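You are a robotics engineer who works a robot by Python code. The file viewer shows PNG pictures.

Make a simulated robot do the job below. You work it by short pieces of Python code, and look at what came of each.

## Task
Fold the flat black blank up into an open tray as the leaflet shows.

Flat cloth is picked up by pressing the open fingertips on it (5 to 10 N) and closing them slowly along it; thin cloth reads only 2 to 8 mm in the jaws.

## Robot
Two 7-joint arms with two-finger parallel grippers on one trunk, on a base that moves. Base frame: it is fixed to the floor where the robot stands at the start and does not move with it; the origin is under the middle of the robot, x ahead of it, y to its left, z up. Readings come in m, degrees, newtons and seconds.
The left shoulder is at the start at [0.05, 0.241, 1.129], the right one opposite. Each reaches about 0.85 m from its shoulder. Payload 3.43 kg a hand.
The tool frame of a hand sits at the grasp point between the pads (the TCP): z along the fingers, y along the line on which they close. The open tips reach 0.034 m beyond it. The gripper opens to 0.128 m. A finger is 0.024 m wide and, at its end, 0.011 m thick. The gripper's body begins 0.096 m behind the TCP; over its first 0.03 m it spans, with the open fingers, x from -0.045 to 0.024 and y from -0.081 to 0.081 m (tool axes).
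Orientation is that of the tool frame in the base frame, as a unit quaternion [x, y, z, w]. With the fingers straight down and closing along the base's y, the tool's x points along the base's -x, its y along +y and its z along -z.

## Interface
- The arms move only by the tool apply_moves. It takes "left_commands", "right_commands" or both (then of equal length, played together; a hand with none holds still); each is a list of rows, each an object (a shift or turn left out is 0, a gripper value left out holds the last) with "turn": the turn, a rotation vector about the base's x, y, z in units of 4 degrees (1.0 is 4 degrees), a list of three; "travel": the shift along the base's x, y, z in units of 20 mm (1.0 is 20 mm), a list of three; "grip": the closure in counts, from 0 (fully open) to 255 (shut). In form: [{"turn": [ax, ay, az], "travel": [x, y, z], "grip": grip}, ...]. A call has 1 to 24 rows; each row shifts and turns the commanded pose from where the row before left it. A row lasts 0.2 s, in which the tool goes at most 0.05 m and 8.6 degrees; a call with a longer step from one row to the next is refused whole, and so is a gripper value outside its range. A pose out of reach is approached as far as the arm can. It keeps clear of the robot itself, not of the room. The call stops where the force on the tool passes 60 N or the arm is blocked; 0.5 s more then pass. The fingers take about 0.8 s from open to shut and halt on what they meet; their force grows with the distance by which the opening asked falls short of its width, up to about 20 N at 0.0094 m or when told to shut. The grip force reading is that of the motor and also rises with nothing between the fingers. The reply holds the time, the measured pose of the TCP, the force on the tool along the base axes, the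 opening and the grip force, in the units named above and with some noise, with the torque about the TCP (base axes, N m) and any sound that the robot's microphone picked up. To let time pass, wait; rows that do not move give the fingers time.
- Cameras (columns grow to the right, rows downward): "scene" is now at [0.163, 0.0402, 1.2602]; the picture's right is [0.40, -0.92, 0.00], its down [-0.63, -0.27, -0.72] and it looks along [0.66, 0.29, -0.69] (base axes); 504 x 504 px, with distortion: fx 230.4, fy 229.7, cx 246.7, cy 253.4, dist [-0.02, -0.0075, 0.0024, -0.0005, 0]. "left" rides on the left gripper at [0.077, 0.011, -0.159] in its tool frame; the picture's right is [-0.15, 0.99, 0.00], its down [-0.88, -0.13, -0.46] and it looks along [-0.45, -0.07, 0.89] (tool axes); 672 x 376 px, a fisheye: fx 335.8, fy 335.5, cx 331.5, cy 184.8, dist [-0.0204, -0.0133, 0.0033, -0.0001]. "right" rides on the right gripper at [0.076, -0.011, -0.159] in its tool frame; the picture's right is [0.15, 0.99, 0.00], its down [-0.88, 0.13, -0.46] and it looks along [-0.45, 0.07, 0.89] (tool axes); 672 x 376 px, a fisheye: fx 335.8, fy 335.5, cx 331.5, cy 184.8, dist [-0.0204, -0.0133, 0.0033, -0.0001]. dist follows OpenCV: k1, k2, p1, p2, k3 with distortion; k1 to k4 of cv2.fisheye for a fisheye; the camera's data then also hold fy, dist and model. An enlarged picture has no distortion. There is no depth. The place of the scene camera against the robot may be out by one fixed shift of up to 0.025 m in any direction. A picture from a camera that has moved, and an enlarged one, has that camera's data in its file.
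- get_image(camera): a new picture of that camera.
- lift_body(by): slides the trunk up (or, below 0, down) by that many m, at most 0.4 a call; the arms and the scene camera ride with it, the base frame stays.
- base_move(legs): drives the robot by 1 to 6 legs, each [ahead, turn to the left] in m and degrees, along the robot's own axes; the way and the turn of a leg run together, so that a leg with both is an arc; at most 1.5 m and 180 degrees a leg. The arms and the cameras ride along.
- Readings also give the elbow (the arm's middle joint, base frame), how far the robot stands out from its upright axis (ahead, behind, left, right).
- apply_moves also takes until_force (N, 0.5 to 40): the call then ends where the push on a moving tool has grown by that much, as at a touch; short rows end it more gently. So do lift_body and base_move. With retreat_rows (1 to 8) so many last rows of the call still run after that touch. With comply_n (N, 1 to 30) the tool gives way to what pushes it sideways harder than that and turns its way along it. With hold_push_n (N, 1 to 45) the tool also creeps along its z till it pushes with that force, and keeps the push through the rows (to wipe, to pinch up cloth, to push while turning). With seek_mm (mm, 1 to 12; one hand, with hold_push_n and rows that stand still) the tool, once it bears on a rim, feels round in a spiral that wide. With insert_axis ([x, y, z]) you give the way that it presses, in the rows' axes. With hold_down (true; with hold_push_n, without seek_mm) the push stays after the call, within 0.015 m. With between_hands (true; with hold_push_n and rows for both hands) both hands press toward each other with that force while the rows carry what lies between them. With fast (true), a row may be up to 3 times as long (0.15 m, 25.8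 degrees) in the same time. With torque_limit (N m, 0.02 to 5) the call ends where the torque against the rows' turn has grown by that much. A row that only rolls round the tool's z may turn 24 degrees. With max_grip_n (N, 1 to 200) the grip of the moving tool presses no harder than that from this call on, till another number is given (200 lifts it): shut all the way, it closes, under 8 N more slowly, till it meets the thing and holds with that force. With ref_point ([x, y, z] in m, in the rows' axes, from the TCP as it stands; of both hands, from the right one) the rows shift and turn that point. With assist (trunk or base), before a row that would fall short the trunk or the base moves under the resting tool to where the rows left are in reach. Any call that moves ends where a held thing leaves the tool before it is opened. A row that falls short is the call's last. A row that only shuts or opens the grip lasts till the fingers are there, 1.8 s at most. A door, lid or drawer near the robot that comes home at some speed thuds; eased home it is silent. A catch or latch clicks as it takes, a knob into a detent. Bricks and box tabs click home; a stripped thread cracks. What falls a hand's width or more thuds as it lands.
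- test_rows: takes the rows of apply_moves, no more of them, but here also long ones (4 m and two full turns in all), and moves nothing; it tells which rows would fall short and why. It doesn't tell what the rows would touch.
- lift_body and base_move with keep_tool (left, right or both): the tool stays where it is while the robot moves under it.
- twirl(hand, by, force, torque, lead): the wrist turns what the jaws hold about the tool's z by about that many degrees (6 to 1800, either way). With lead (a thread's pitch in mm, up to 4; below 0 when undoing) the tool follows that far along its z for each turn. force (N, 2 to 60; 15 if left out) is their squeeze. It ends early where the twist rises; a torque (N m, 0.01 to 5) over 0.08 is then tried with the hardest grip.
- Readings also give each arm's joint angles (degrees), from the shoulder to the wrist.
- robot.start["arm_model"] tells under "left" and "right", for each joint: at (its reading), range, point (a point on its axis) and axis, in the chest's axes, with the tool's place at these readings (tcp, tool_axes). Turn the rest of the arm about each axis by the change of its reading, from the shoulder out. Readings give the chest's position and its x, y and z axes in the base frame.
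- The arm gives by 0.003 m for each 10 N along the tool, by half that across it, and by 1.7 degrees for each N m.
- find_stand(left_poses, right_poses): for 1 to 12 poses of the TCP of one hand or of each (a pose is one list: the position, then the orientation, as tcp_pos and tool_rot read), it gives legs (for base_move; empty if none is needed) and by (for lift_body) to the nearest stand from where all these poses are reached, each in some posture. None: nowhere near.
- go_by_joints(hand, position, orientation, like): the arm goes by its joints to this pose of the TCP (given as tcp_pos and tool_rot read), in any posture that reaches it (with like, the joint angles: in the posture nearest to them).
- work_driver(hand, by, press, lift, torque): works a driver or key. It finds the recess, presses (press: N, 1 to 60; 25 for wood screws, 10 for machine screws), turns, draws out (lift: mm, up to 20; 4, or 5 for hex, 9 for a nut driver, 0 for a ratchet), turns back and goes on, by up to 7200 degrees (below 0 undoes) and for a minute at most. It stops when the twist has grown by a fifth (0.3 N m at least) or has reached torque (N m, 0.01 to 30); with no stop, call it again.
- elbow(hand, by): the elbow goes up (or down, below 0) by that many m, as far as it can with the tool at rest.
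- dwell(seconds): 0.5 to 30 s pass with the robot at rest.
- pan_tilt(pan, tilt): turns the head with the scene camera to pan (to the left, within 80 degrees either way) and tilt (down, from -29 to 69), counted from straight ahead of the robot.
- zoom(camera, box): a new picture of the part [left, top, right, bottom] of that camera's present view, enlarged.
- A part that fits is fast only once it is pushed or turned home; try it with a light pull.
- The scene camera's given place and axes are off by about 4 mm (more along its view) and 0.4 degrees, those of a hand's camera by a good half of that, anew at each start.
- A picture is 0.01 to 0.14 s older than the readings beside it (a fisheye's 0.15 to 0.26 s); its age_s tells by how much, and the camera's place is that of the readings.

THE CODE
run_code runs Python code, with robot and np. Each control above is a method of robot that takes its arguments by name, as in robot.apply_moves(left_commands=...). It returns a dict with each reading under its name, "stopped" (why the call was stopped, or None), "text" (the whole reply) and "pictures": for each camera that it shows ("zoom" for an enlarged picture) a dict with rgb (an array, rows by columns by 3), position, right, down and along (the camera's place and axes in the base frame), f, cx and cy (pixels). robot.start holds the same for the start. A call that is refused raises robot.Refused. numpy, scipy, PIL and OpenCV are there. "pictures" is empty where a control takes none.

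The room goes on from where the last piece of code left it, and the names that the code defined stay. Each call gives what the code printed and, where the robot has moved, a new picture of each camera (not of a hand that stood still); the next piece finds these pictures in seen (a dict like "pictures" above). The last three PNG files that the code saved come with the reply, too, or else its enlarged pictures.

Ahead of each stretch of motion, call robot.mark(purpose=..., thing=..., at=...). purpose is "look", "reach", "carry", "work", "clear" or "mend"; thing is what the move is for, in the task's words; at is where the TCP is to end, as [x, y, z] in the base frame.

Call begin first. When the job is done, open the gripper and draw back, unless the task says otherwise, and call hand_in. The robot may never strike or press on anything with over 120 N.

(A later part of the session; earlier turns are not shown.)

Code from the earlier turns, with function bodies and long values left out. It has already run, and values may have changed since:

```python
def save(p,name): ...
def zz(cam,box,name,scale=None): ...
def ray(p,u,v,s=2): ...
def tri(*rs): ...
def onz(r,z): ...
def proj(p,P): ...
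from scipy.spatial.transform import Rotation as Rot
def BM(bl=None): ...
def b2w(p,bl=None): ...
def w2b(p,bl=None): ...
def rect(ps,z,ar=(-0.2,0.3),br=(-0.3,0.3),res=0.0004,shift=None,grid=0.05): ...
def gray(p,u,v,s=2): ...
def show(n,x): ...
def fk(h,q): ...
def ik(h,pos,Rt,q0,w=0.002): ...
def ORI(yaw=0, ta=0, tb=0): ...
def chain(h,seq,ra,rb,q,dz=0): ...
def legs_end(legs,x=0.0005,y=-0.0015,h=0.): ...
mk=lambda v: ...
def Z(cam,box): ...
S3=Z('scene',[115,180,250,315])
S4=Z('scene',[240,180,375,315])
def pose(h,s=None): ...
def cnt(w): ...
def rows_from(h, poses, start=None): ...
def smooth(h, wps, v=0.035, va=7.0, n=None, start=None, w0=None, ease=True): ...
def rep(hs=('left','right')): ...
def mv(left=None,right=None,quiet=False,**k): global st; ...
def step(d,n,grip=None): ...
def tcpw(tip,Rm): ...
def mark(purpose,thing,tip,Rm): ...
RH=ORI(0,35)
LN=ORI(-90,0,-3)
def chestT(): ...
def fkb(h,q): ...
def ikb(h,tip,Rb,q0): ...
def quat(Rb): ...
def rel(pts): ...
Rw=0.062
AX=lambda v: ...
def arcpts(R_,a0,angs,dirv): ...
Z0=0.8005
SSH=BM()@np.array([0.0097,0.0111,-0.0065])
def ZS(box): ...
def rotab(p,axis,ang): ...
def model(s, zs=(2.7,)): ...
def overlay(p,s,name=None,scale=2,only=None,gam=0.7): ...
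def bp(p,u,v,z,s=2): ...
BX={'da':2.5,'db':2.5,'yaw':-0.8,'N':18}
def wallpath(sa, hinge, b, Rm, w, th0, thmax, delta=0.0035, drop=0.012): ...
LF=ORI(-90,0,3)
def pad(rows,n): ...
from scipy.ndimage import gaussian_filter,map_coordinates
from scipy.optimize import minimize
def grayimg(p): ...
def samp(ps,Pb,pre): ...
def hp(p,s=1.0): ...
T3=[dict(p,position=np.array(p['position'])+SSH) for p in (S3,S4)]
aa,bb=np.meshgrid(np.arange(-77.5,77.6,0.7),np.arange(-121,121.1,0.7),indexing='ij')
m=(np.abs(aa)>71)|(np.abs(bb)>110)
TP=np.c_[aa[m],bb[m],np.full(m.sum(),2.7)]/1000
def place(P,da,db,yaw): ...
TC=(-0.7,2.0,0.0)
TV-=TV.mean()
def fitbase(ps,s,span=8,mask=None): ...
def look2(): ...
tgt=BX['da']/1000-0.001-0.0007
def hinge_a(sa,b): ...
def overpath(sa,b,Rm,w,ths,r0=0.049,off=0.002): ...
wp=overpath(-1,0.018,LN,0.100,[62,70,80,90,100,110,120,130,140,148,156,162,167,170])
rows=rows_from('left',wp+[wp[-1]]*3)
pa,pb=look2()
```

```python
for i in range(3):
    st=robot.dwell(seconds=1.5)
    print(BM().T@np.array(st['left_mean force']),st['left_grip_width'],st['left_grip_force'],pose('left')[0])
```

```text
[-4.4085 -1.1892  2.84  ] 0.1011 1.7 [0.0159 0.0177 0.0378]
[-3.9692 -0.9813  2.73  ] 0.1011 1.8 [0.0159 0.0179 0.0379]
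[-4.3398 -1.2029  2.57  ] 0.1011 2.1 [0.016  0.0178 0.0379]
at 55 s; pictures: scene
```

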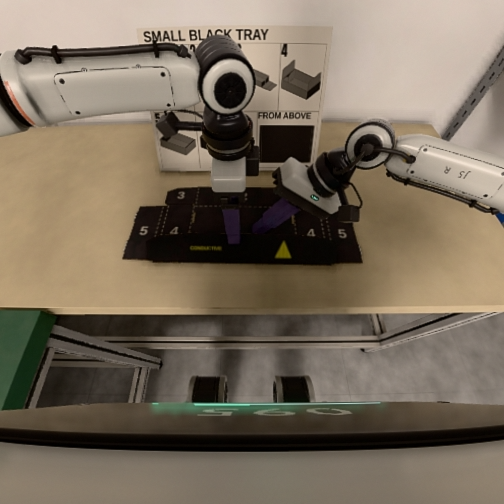

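```python
pa,pb=look2();print(fitbase([pa,pb],BX,mask=lambda P:P[:,0]>0),BX)
ef=hinge_a(1,0.018)+0.0625
mark('reach','far long wall (2)',[ef+0.004-0.05,0.018,0.003],LF)
p=smooth('left',[([0.002,0.018,0.049],LN,None),([-0.014,0.018,0.057],LN,None),([-0.016,0.018,0.072],LN,None),([0.03,0.018,0.070],ORI(-90),None),([ef-0.047,0.018,0.025],LF,None),([ef+0.004-0.05,0.018,0.009],LF,None)],v=0.022)
rows=rows_from('left',p);print(len(rows),robot.test_rows(left_commands=rows)['text'])
mv(left=rows)
mv(left=step([0,0,-0.011],9),until_force=4)
BX['N']=67
pa,pb=look2();print(fitbase([pa,pb],BX),BX);overlay(pa,BX,'a.png');overlay(pb,BX,'b.png')
zz('left',[360,80,480,200],'c.png',1.5)
```

```text
0.7269147775510859 {'da': np.float64(9.3), 'db': np.float64(3.7), 'yaw': np.float64(-1.33), 'N': 168}
12 every row is in reach
left tip [107.8  19.    7.9] z-ax [-0.037  0.001 -0.999] y-ax [ 0.999 -0.    -0.037] F [-0.4 -0.2  0.1] T [-0.02  0.01  0.01] w 0.1007 gf 0.1
clock: 57.7 | left_joint angles: [87.2, 5.4, -94.6, 55.1, 92.1, -85.9, -40.2] | right_still pressing with: 26 | right_joint angles: [70.3, 38.6, -82.3, 99.2, -85.3, 57.2, -127.0] | left joints allow a turn about the tool's z of: [130.0, -210.0] | stopped: None
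left tip [107.   18.8   1.8] z-ax [-0.037  0.001 -0.999] y-ax [ 0.999 -0.    -0.037] F [-0.7 -0.3  0.7] T [-0.02 -0.02  0.  ] w 0.1007 gf 0.0
clock: 60.1 | left_joint angles: [87.2, 5.3, -96.2, 55.1, 93.0, -84.6, -40.1] | right_still pressing with: 26 | right_joint angles: [70.3, 38.6, -82.3, 99.2, -85.3, 57.2, -127.0] | left joints allow a turn about the tool's z of: [130.0, -210.0] | stopped in row 9 (left hand): the force on the tool changed by as much as was asked; the commanded pose now lies on the row's line, as far along as the tool got | stopped: stopped in row 9 (left hand): the force on the tool changed by as much as was asked; the commanded pose now lies on the row's line, as far along as the tool got
0.4835627478467141 {'da': np.float64(9.3), 'db': np.float64(3.8), 'yaw': np.float64(-1.2), 'N': 67}
at 60 s; pictures: scene, left, a.png, b.png, c.png
```

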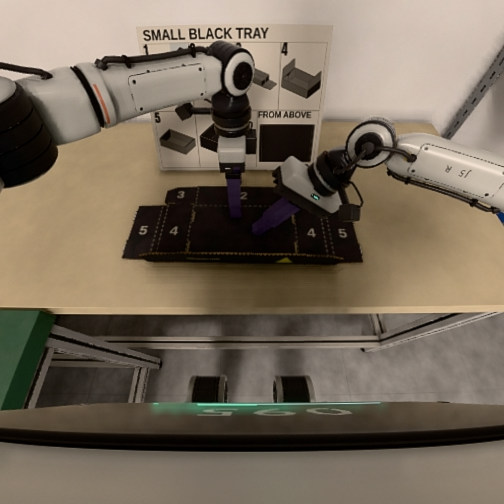

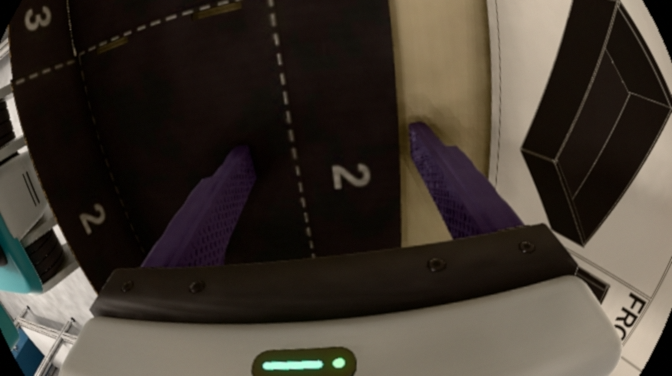

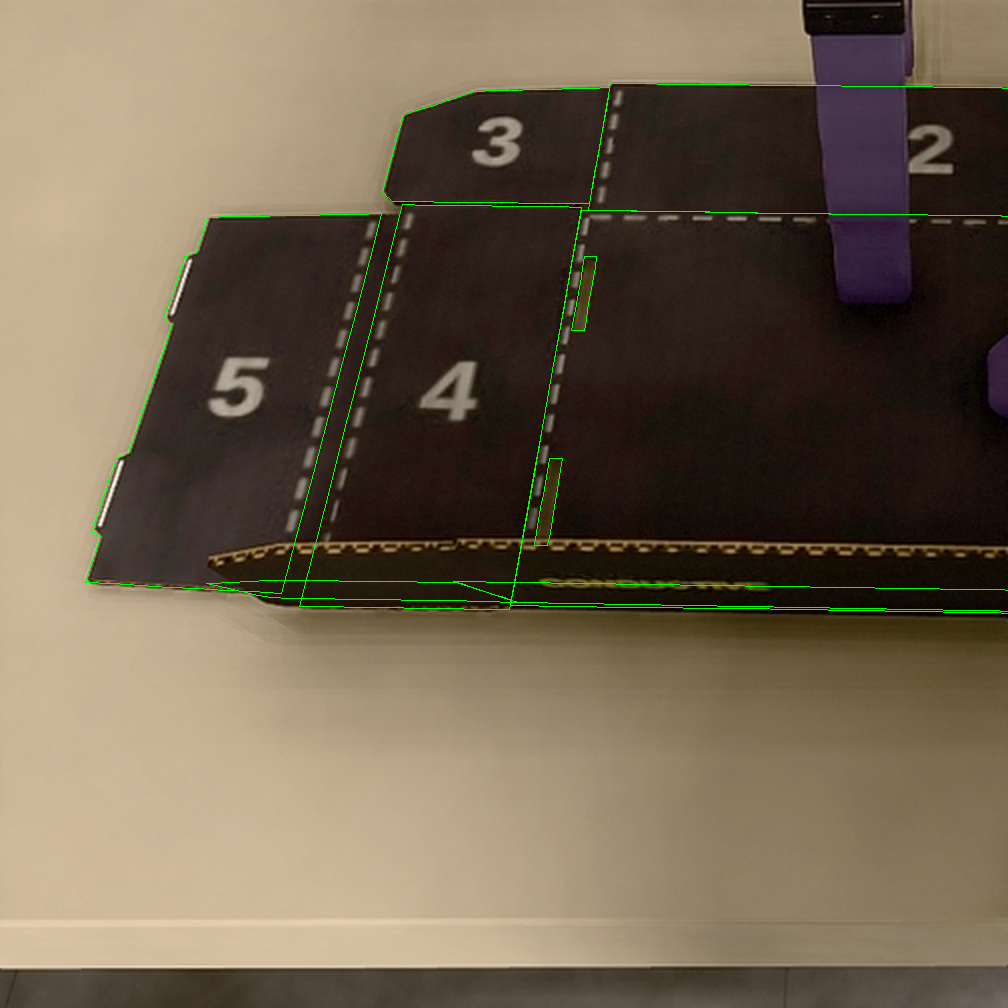

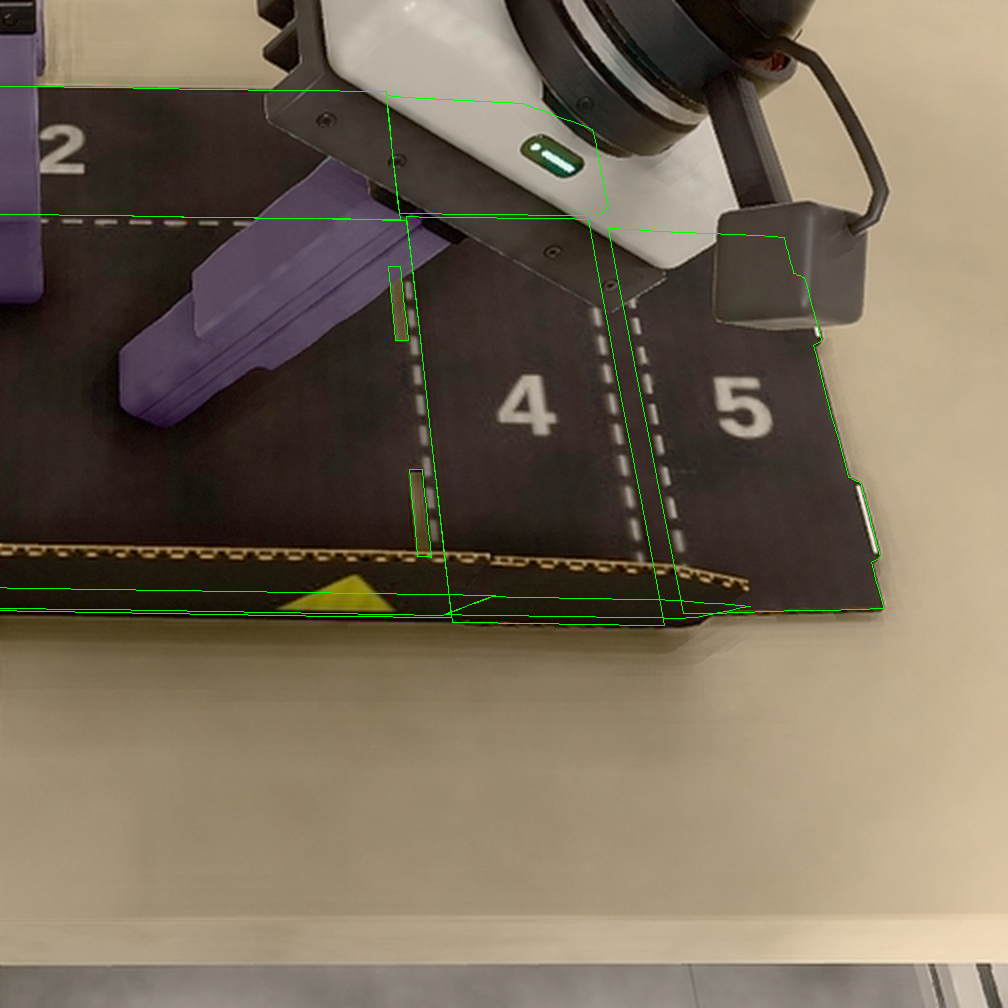

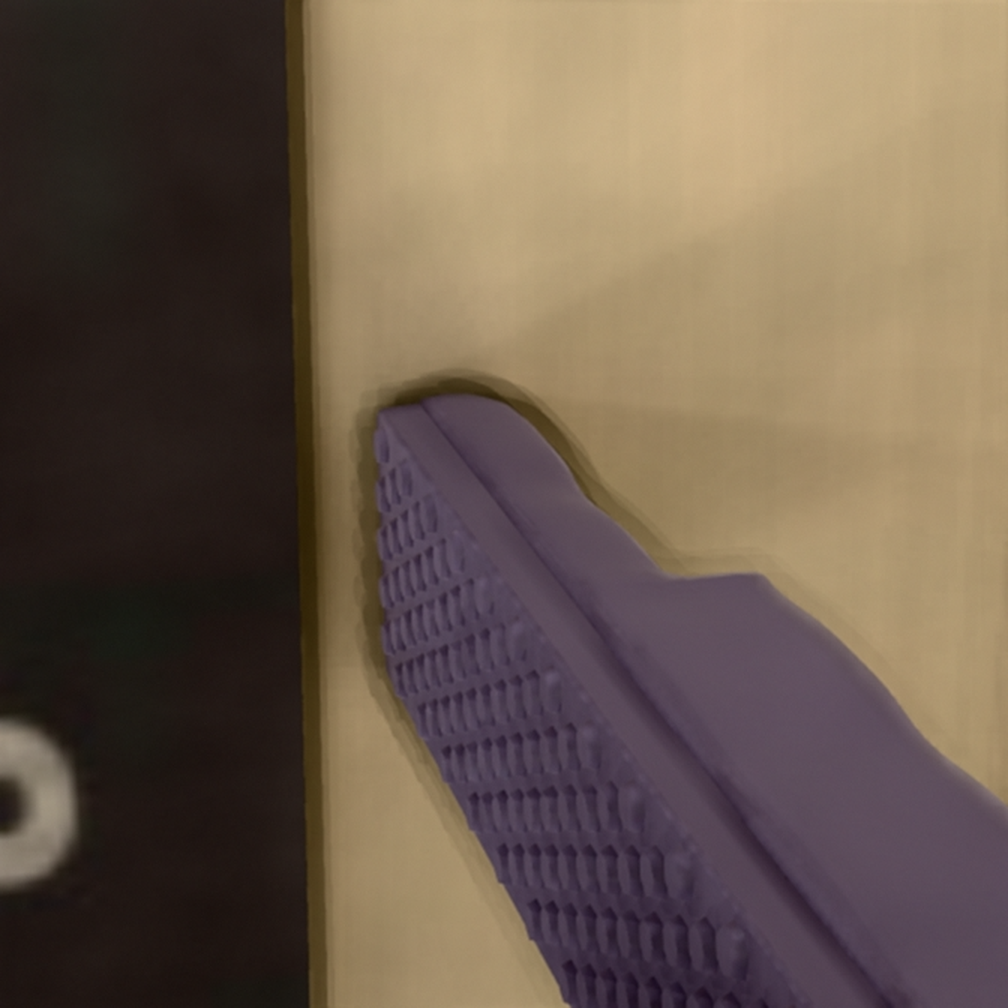

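```python
BX['N']=78
mark('work','far long wall (2)',[0.088,0.018,0.038],LF)
t,Rm=pose('left');Rn=Rot.from_euler('y',1.2,degrees=True).as_matrix()@Rm
rows=rows_from('left',[(t+[-0.002,0,0.0005],Rot.from_euler('y',0.6,degrees=True).as_matrix()@Rm,None),(t+[-0.004,0,0.0008],Rn,None)])
mv(left=rows+step([0,0,0],3),hold_push_n=9,insert_axis=AX([-1,0,0]))
zz('left',[360,80,480,200],'a.png',1.5)
```

```text
left tip [99.6 18.7  2.3] z-ax [-0.045  0.002 -0.999] y-ax [ 0.999 -0.    -0.045] F [ 7.3 -0.5  0.9] T [-0.02 -0.26 -0.1 ] w 0.102 gf 3.5
clock: 61.2 | left_mean force: [5.52, 1.03, 0.95] | left_joint angles: [87.2, 6.2, -95.8, 57.3, 93.1, -85.1, -38.9] | right_mean force: [-3.28, -4.82, 26.48] | right_still pressing with: 26 | right_joint angles: [70.4, 38.6, -82.3, 99.2, -85.3, 57.3, -127.0] | left joints allow a turn about the tool's z of: [130.0, -210.0] | stopped: None
at 61 s; pictures: scene, left, a.png
```

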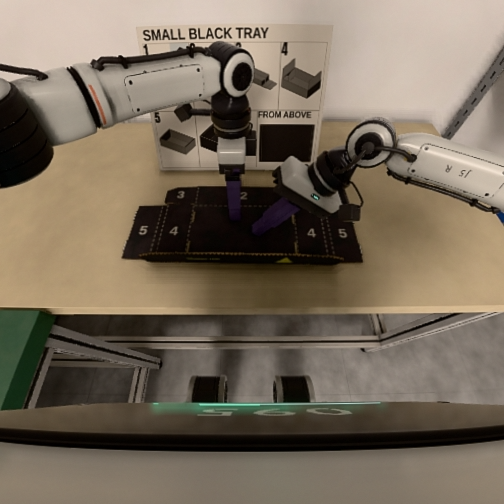

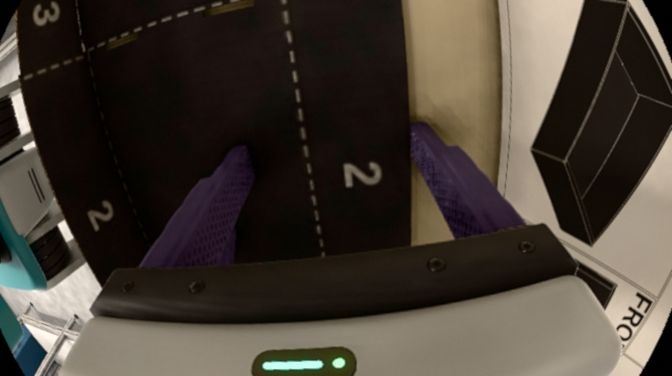

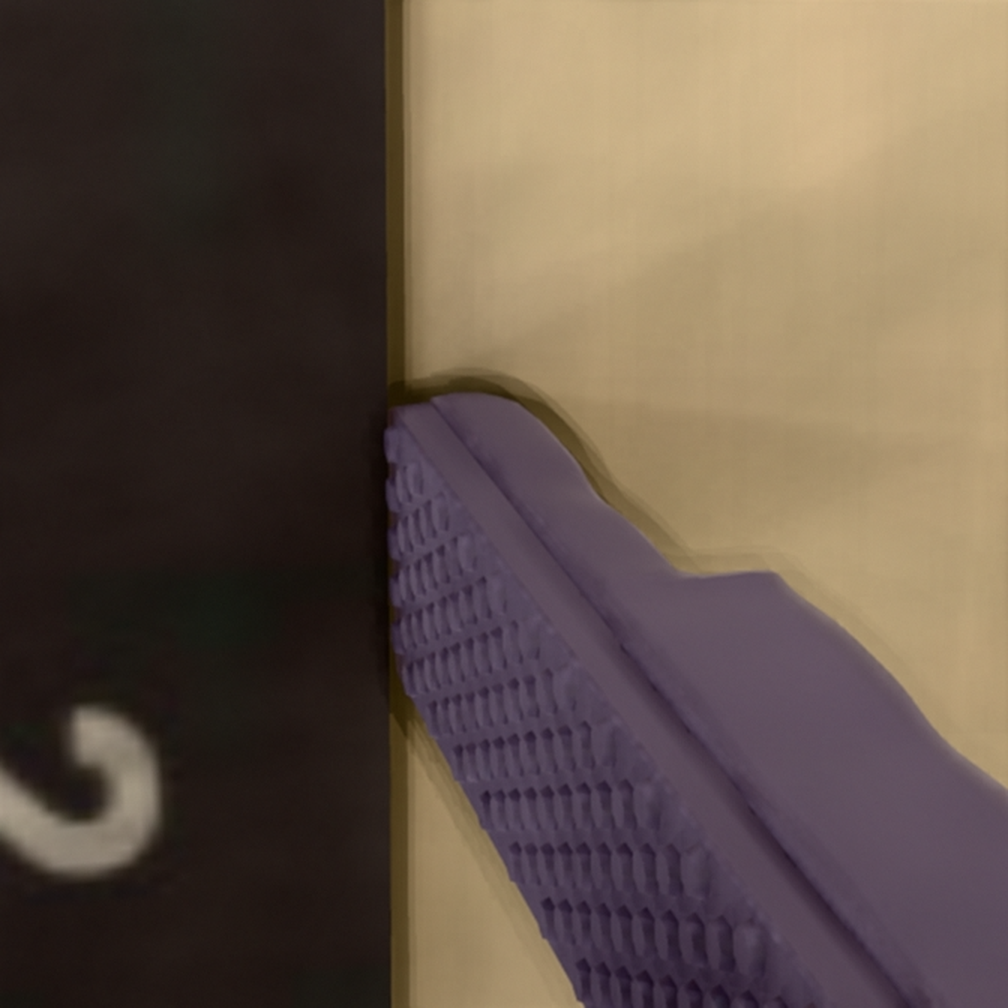

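```python
mv(left=rel(arcpts(Rw,0,[2,5,9,14,19,25,30,34,36],[-1,0,0])),hold_push_n=10,insert_axis=AX([-1,0,0]))
zz('left',[360,80,480,200],'a.png',1.5)
BX['F']=35
pa,pb=look2();overlay(pa,BX,'b.png')
```

```text
left tip [74.9 19.9 37.6] z-ax [-0.058  0.001 -0.998] y-ax [ 0.998  0.004 -0.058] F [ 0.6  0.3 -0.9] T [0. 0. 0.] w 0.1004 gf 0.1
clock: 63.5 | left_joint angles: [90.2, 9.8, -93.6, 66.3, 94.5, -88.9, -33.4] | right_still pressing with: 26 | right_joint angles: [70.3, 38.5, -82.3, 99.1, -85.2, 57.2, -127.1] | left joints allow a turn about the tool's z of: [130.0, -210.0] | stopped: None
at 64 s; pictures: scene, left, a.png, b.png
```

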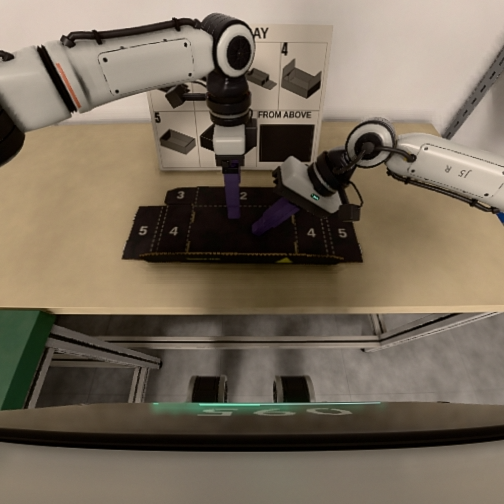

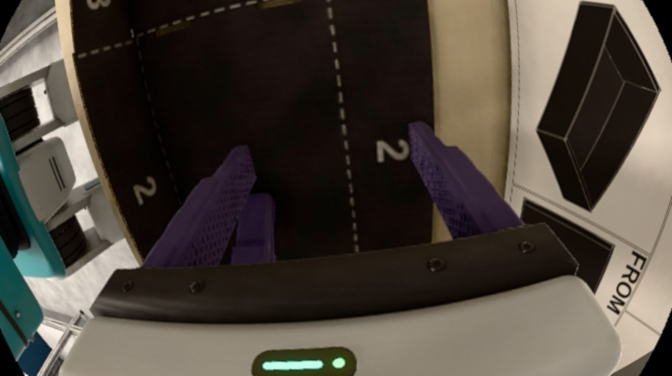

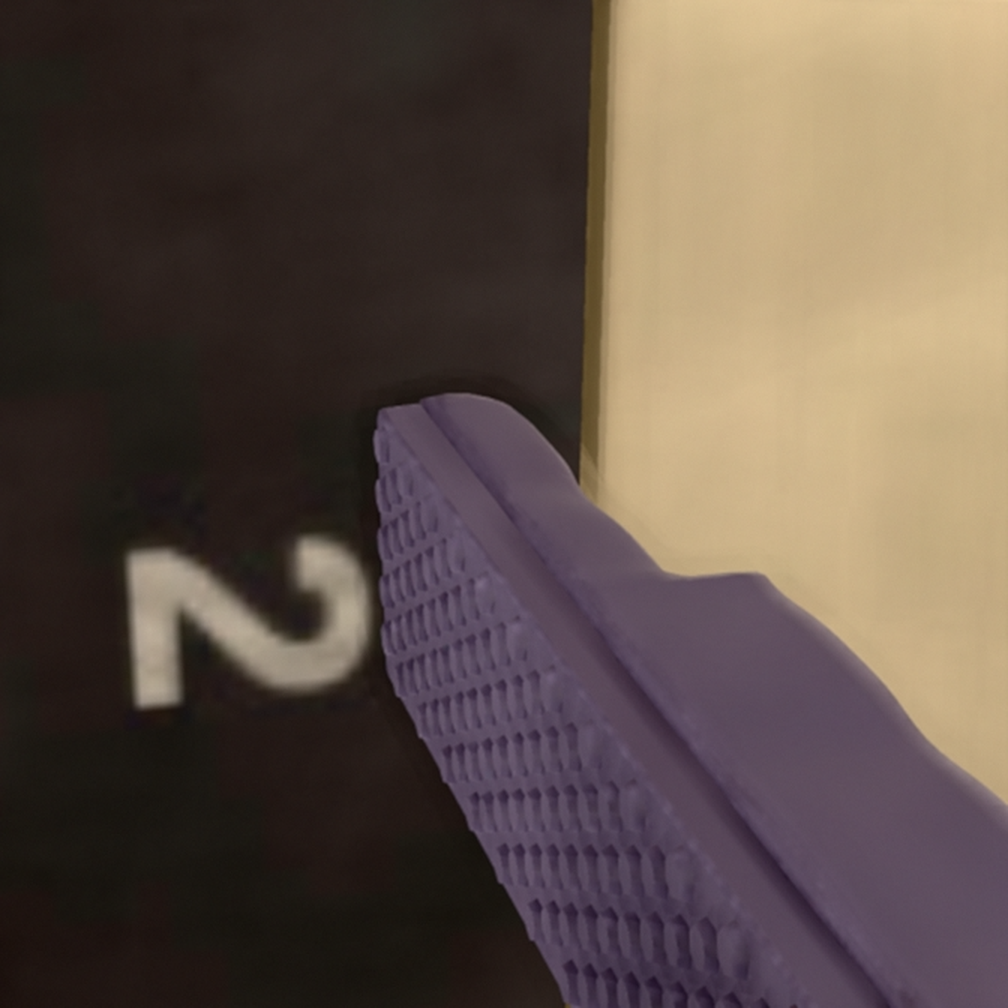

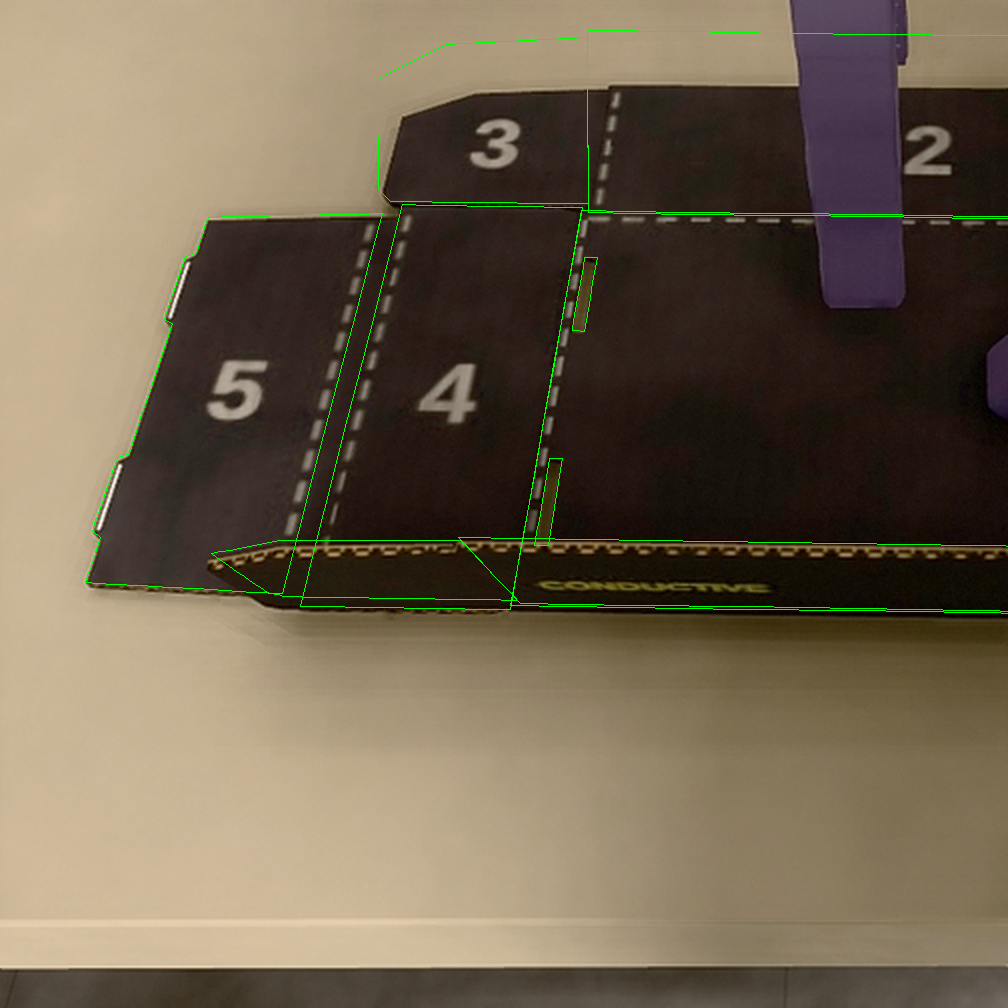

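```python
BX['F']=0
mark('mend','far long wall (2)',[0.103,0.018,0.002],LF)
mv(right=step([0,0,0],3),hold_push_n=34,hold_down=True,insert_axis=[0,0,-1])
LF2=ORI(-90,0,2.6)
p=smooth('left',[([0.098,0.018,0.020],LF2,None),([0.1025,0.018,0.007],LF2,None)],v=0.016)
mv(left=rows_from('left',p))
mv(left=step([0,0,-0.012],8),until_force=5)
zz('left',[360,80,480,200],'a.png',1.5)
```

```text
right tip [  9.1 -27.    5.8] z-ax [ 0.005  0.592 -0.806] y-ax [-0.007  0.806  0.592] F [-5.1 -6.8 34. ] T [0.2  0.23 0.11] w 0.0 gf 15.1
clock: 64.3 | left_mean force: [-0.23, 0.04, -0.06] | left_joint angles: [90.2, 9.7, -93.6, 66.1, 94.5, -88.9, -33.5] | right_mean force: [-3.24, -6.35, 30.92] | right_still pressing with: 34 | right_joint angles: [70.2, 38.5, -82.2, 99.0, -85.1, 57.1, -127.4] | right joints allow a turn about the tool's z of: [300.0, -40.0] | stopped: None
left tip [103.3  16.9   7.8] z-ax [-0.051  0.005 -0.999] y-ax [ 0.999 -0.    -0.051] F [-0.2  0.2 -0.7] T [0.03 0.05 0.03] w 0.1004 gf 0.1
clock: 66.5 | left_joint angles: [86.9, 5.2, -94.2, 55.1, 92.2, -86.5, -40.0] | right_still pressing with: 34 | right_joint angles: [70.2, 38.5, -82.2, 98.9, -85.1, 57.2, -127.4] | left joints allow a turn about the tool's z of: [130.0, -210.0] | stopped: None
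left tip [104.3  18.8   2.2] z-ax [-0.045  0.004 -0.999] y-ax [ 0.999 -0.    -0.045] F [0.  1.2 2. ] T [-0.   -0.06  0.  ] w 0.1004 gf 0.0
clock: 68.3 | left_joint angles: [86.3, 5.3, -94.2, 55.2, 91.6, -86.0, -39.9] | right_still pressing with: 34 | right_joint angles: [70.2, 38.5, -82.2, 98.9, -85.1, 57.2, -127.4] | left joints allow a turn about the tool's z of: [130.0, -210.0] | stopped in row 7 (left hand): the force on the tool changed by as much as was asked; the commanded pose now lies on the row's line, as far along as the tool got | stopped: stopped in row 7 (left hand): the force on the tool changed by as much as was asked; the commanded pose now lies on the row's line, as far along as the tool got
at 68 s; pictures: scene, left, a.png
```

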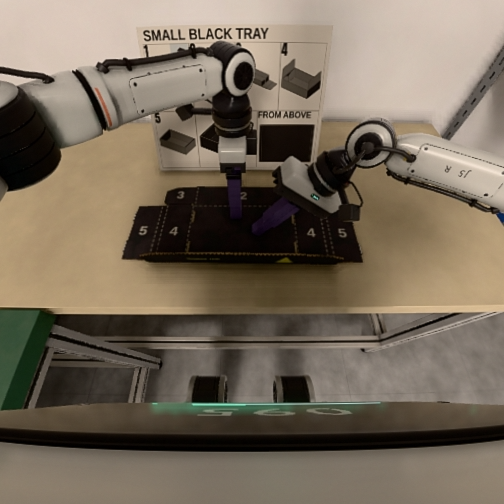

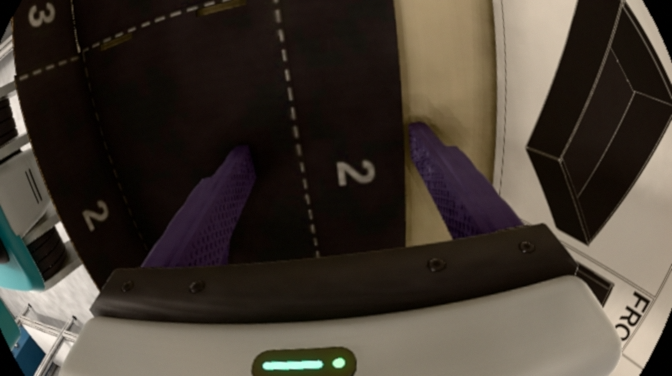

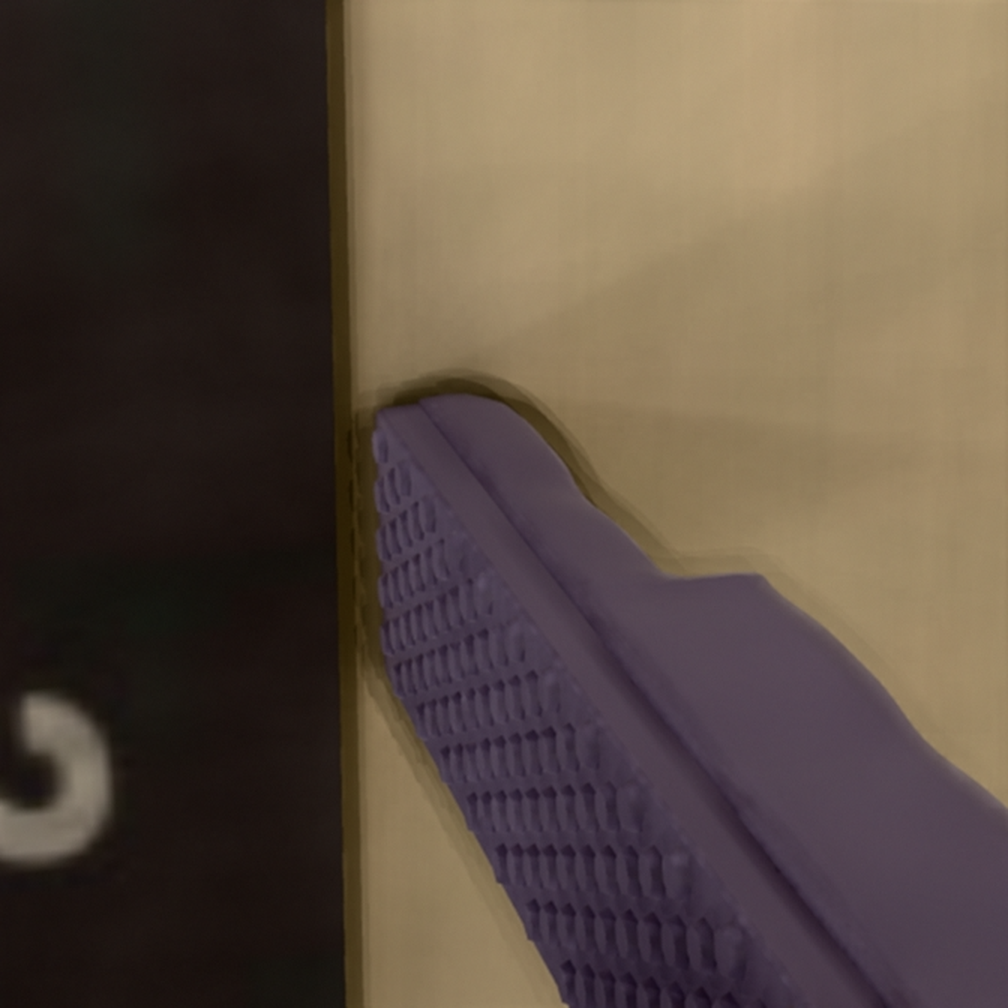

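```python
mark('work','far long wall (2)',[0.088,0.018,0.038],LF)
t,Rm=pose('left')
rows=rows_from('left',[(t+[-0.002,0,-0.0005],Rot.from_euler('z',-0.6,degrees=True).as_matrix()@Rm,None),(t+[-0.004,0,-0.001],Rot.from_euler('z',-1.2,degrees=True).as_matrix()@Rm,None)])
mv(left=rows+step([0,0,0],4),hold_push_n=14,insert_axis=AX([-1,0,0]))
zz('left',[360,80,480,200],'a.png',1.5)
mv(left=rel(arcpts(Rw,0,[1.5,3,5,7,9,11,12],[-1,0,0])),hold_push_n=14,insert_axis=AX([-1,0,0]))
zz('left',[360,80,480,200],'b.png',1.5)
```

```text
left tip [99.  18.1  1. ] z-ax [-0.024  0.004 -1.   ] y-ax [ 0.999 -0.021 -0.024] F [15.  -1.5  0.1] T [-0.   -0.52 -0.08] w 0.1031 gf 7.5
clock: 70.0 | left_mean force: [13.72, 1.91, -0.54] | left_joint angles: [86.4, 7.4, -94.2, 60.4, 90.2, -85.1, -38.1] | right_mean force: [-4.9, -7.54, 34.43] | right_still pressing with: 34 | right_joint angles: [70.2, 38.5, -82.2, 99.0, -84.9, 57.3, -127.4] | left joints allow a turn about the tool's z of: [130.0, -210.0] | stopped: None
left tip [95.9 18.3 12.8] z-ax [-0.031  0.003 -1.   ] y-ax [ 0.999 -0.019 -0.031] F [14.1 -0.2 -1.6] T [ 0.01 -0.34  0.  ] w 0.1032 gf 6.8
clock: 71.8 | left_joint angles: [87.3, 7.6, -93.4, 60.6, 90.9, -86.5, -37.9] | right_still pressing with: 34 | right_joint angles: [70.2, 38.5, -82.1, 99.0, -84.9, 57.3, -127.5] | left joints allow a turn about the tool's z of: [130.0, -210.0] | stopped: None
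at 72 s; pictures: scene, left, a.png, b.png
```

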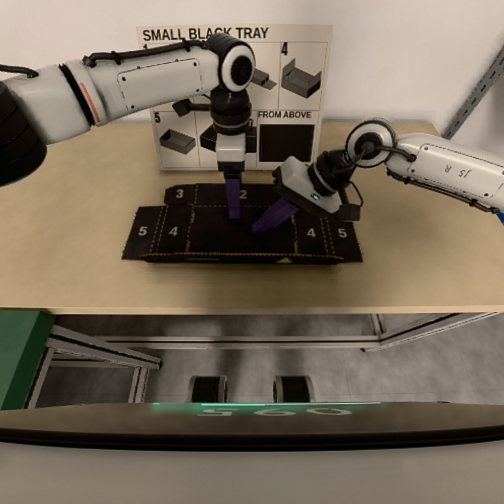

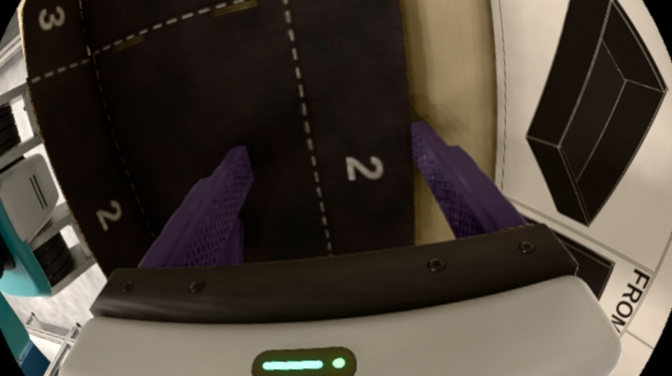

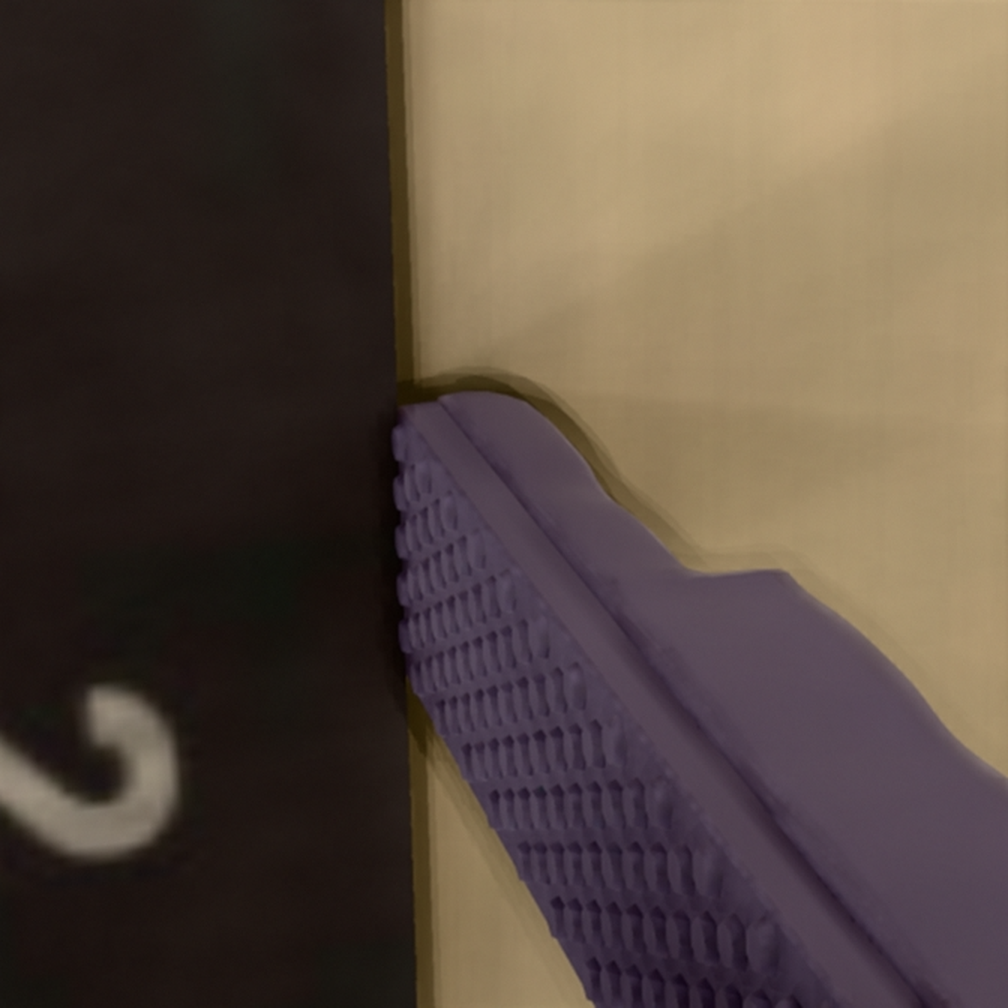

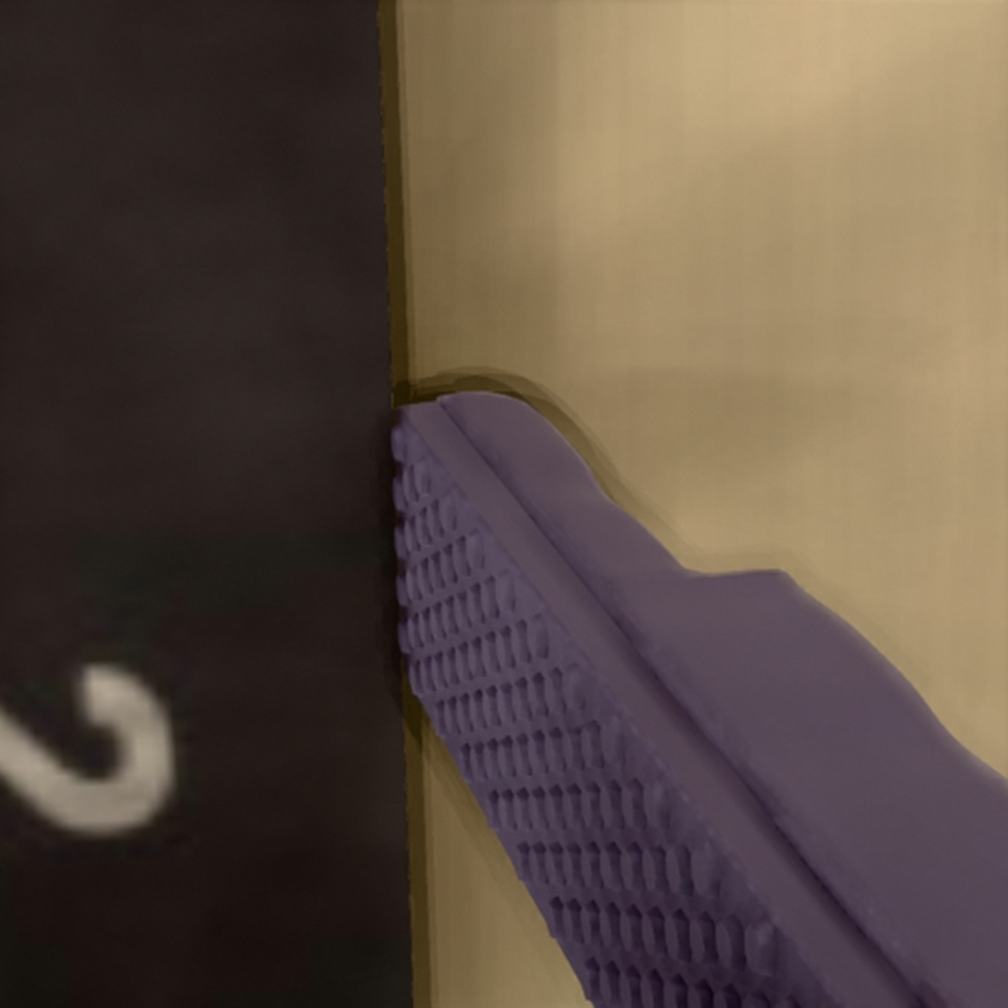

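```python
mv(left=rel(arcpts(Rw,11,[13.5,17,21,26,31,35,38],[-1,0,0])),hold_push_n=14,insert_axis=AX([-1,0,0]))
zz('left',[360,80,480,200],'a.png',1.5)
BX['F']=38
pa,pb=look2();print(fitbase([pa,pb],BX),BX);overlay(pa,BX,'b.png')
```

```text
left tip [56.9 18.  41.2] z-ax [-0.047  0.004 -0.999] y-ax [ 0.999 -0.021 -0.047] F [ 0.4 -0.5 -0.7] T [ 0.04 -0.02  0.02] w 0.0994 gf 0.0
clock: 73.6 | left_joint angles: [89.3, 11.9, -91.6, 72.8, 92.3, -89.6, -30.3] | right_still pressing with: 34 | right_joint angles: [70.2, 38.5, -82.2, 98.9, -85.0, 57.2, -127.5] | left joints allow a turn about the tool's z of: [140.0, -200.0] | stopped: None
0.47723464899531903 {'da': np.float64(8.6), 'db': np.float64(4.2), 'yaw': np.float64(-0.85), 'N': 78, 'F': 38}
at 74 s; pictures: scene, left, a.png, b.png
```

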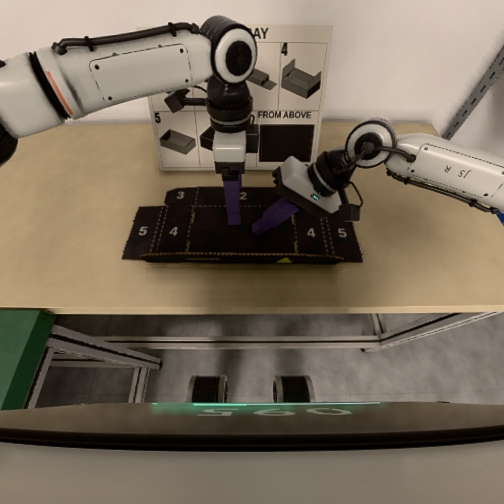

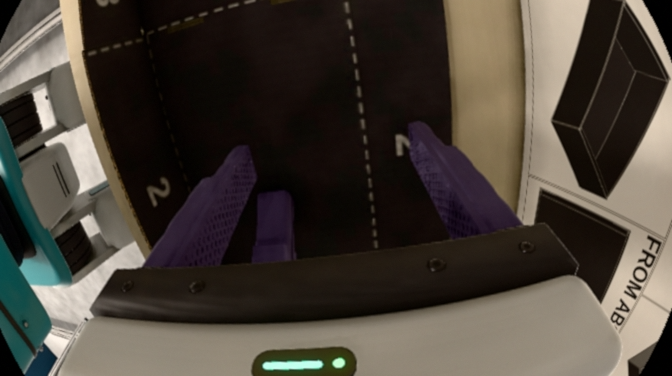

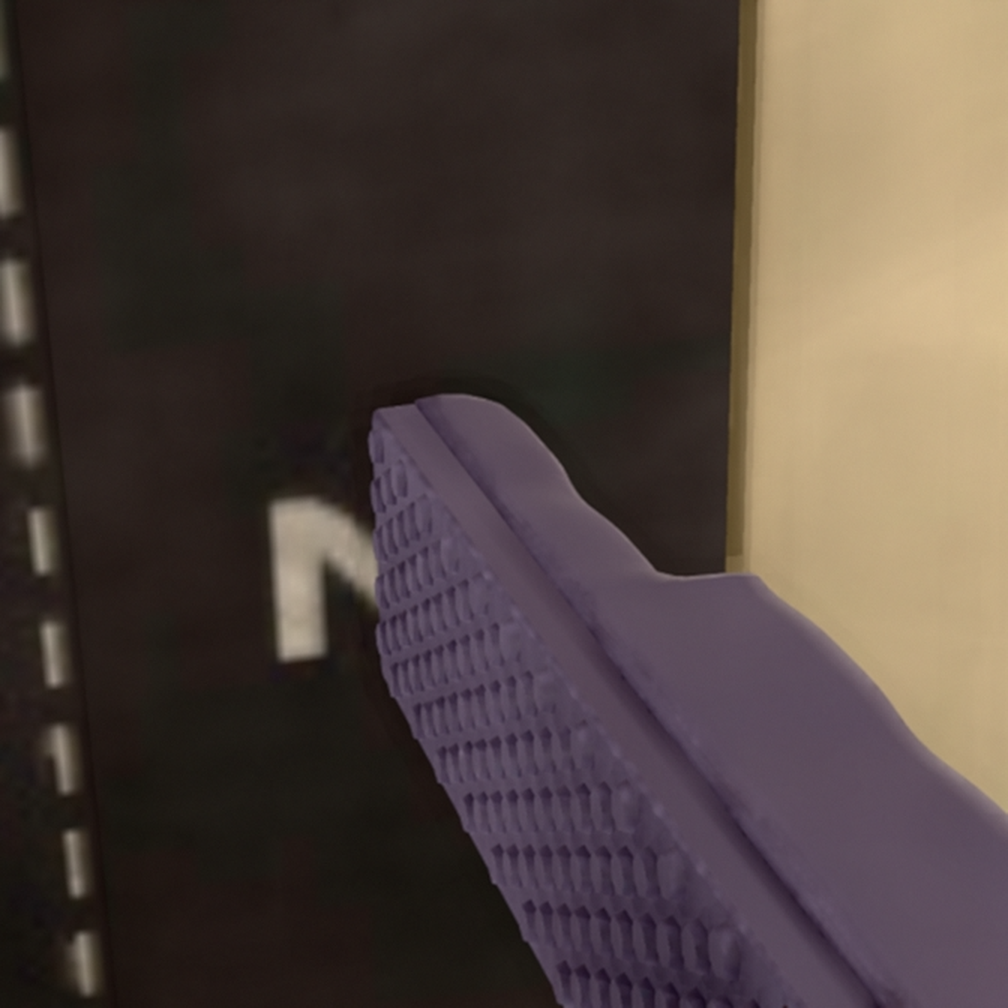

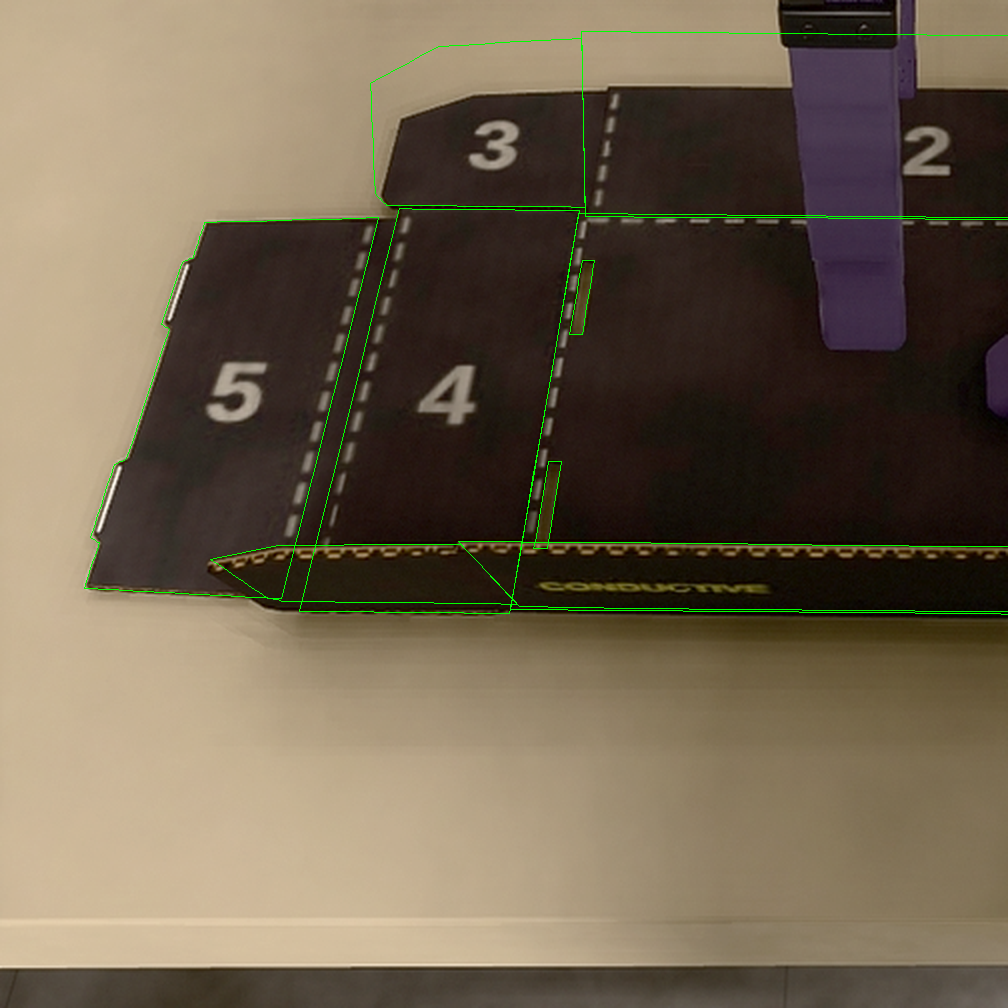

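```python
BX['F']=0
LF2=ORI(-90.9,0,2.8)
mark('mend','far long wall (2)',[0.102,0.018,0.002],LF2)
p=smooth('left',[([0.095,0.018,0.022],LF2,None),([0.101,0.018,0.006],LF2,None)],v=0.02)
mv(left=rows_from('left',p))
mv(left=step([0,0,-0.012],7),until_force=5)
zz('left',[360,80,480,200],'a.png',1.5)
```

```text
left tip [101.3  17.5   3.5] z-ax [-0.05   0.001 -0.999] y-ax [ 0.999 -0.016 -0.05 ] F [ 0.2  0.2 -0.3] T [ 0.01 -0.    0.03] w 0.0994 gf 0.0
clock: 75.0 | left_joint angles: [85.5, 5.9, -92.1, 56.1, 90.0, -87.2, -40.6] | right_still pressing with: 34 | right_joint angles: [70.2, 38.5, -82.2, 98.9, -85.0, 57.2, -127.4] | left joints allow a turn about the tool's z of: [130.0, -210.0] | stopped: None
left tip [101.9  17.3   2.6] z-ax [-0.044  0.001 -0.999] y-ax [ 0.999 -0.019 -0.044] F [0.4 0.5 1.7] T [ 0.02 -0.07  0.03] w 0.0994 gf 0.2
clock: 76.5 | left_joint angles: [85.2, 5.6, -92.0, 55.7, 89.6, -87.0, -40.7] | right_still pressing with: 34 | right_joint angles: [70.2, 38.5, -82.2, 98.9, -85.1, 57.2, -127.4] | left joints allow a turn about the tool's z of: [130.0, -210.0] | stopped in row 5 (left hand): the force on the tool changed by as much as was asked; the commanded pose now lies on the row's line, as far along as the tool got | stopped: stopped in row 5 (left hand): the force on the tool changed by as much as was asked; the commanded pose now lies on the row's line, as far along as the tool got
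at 76 s; pictures: scene, left, a.png
```

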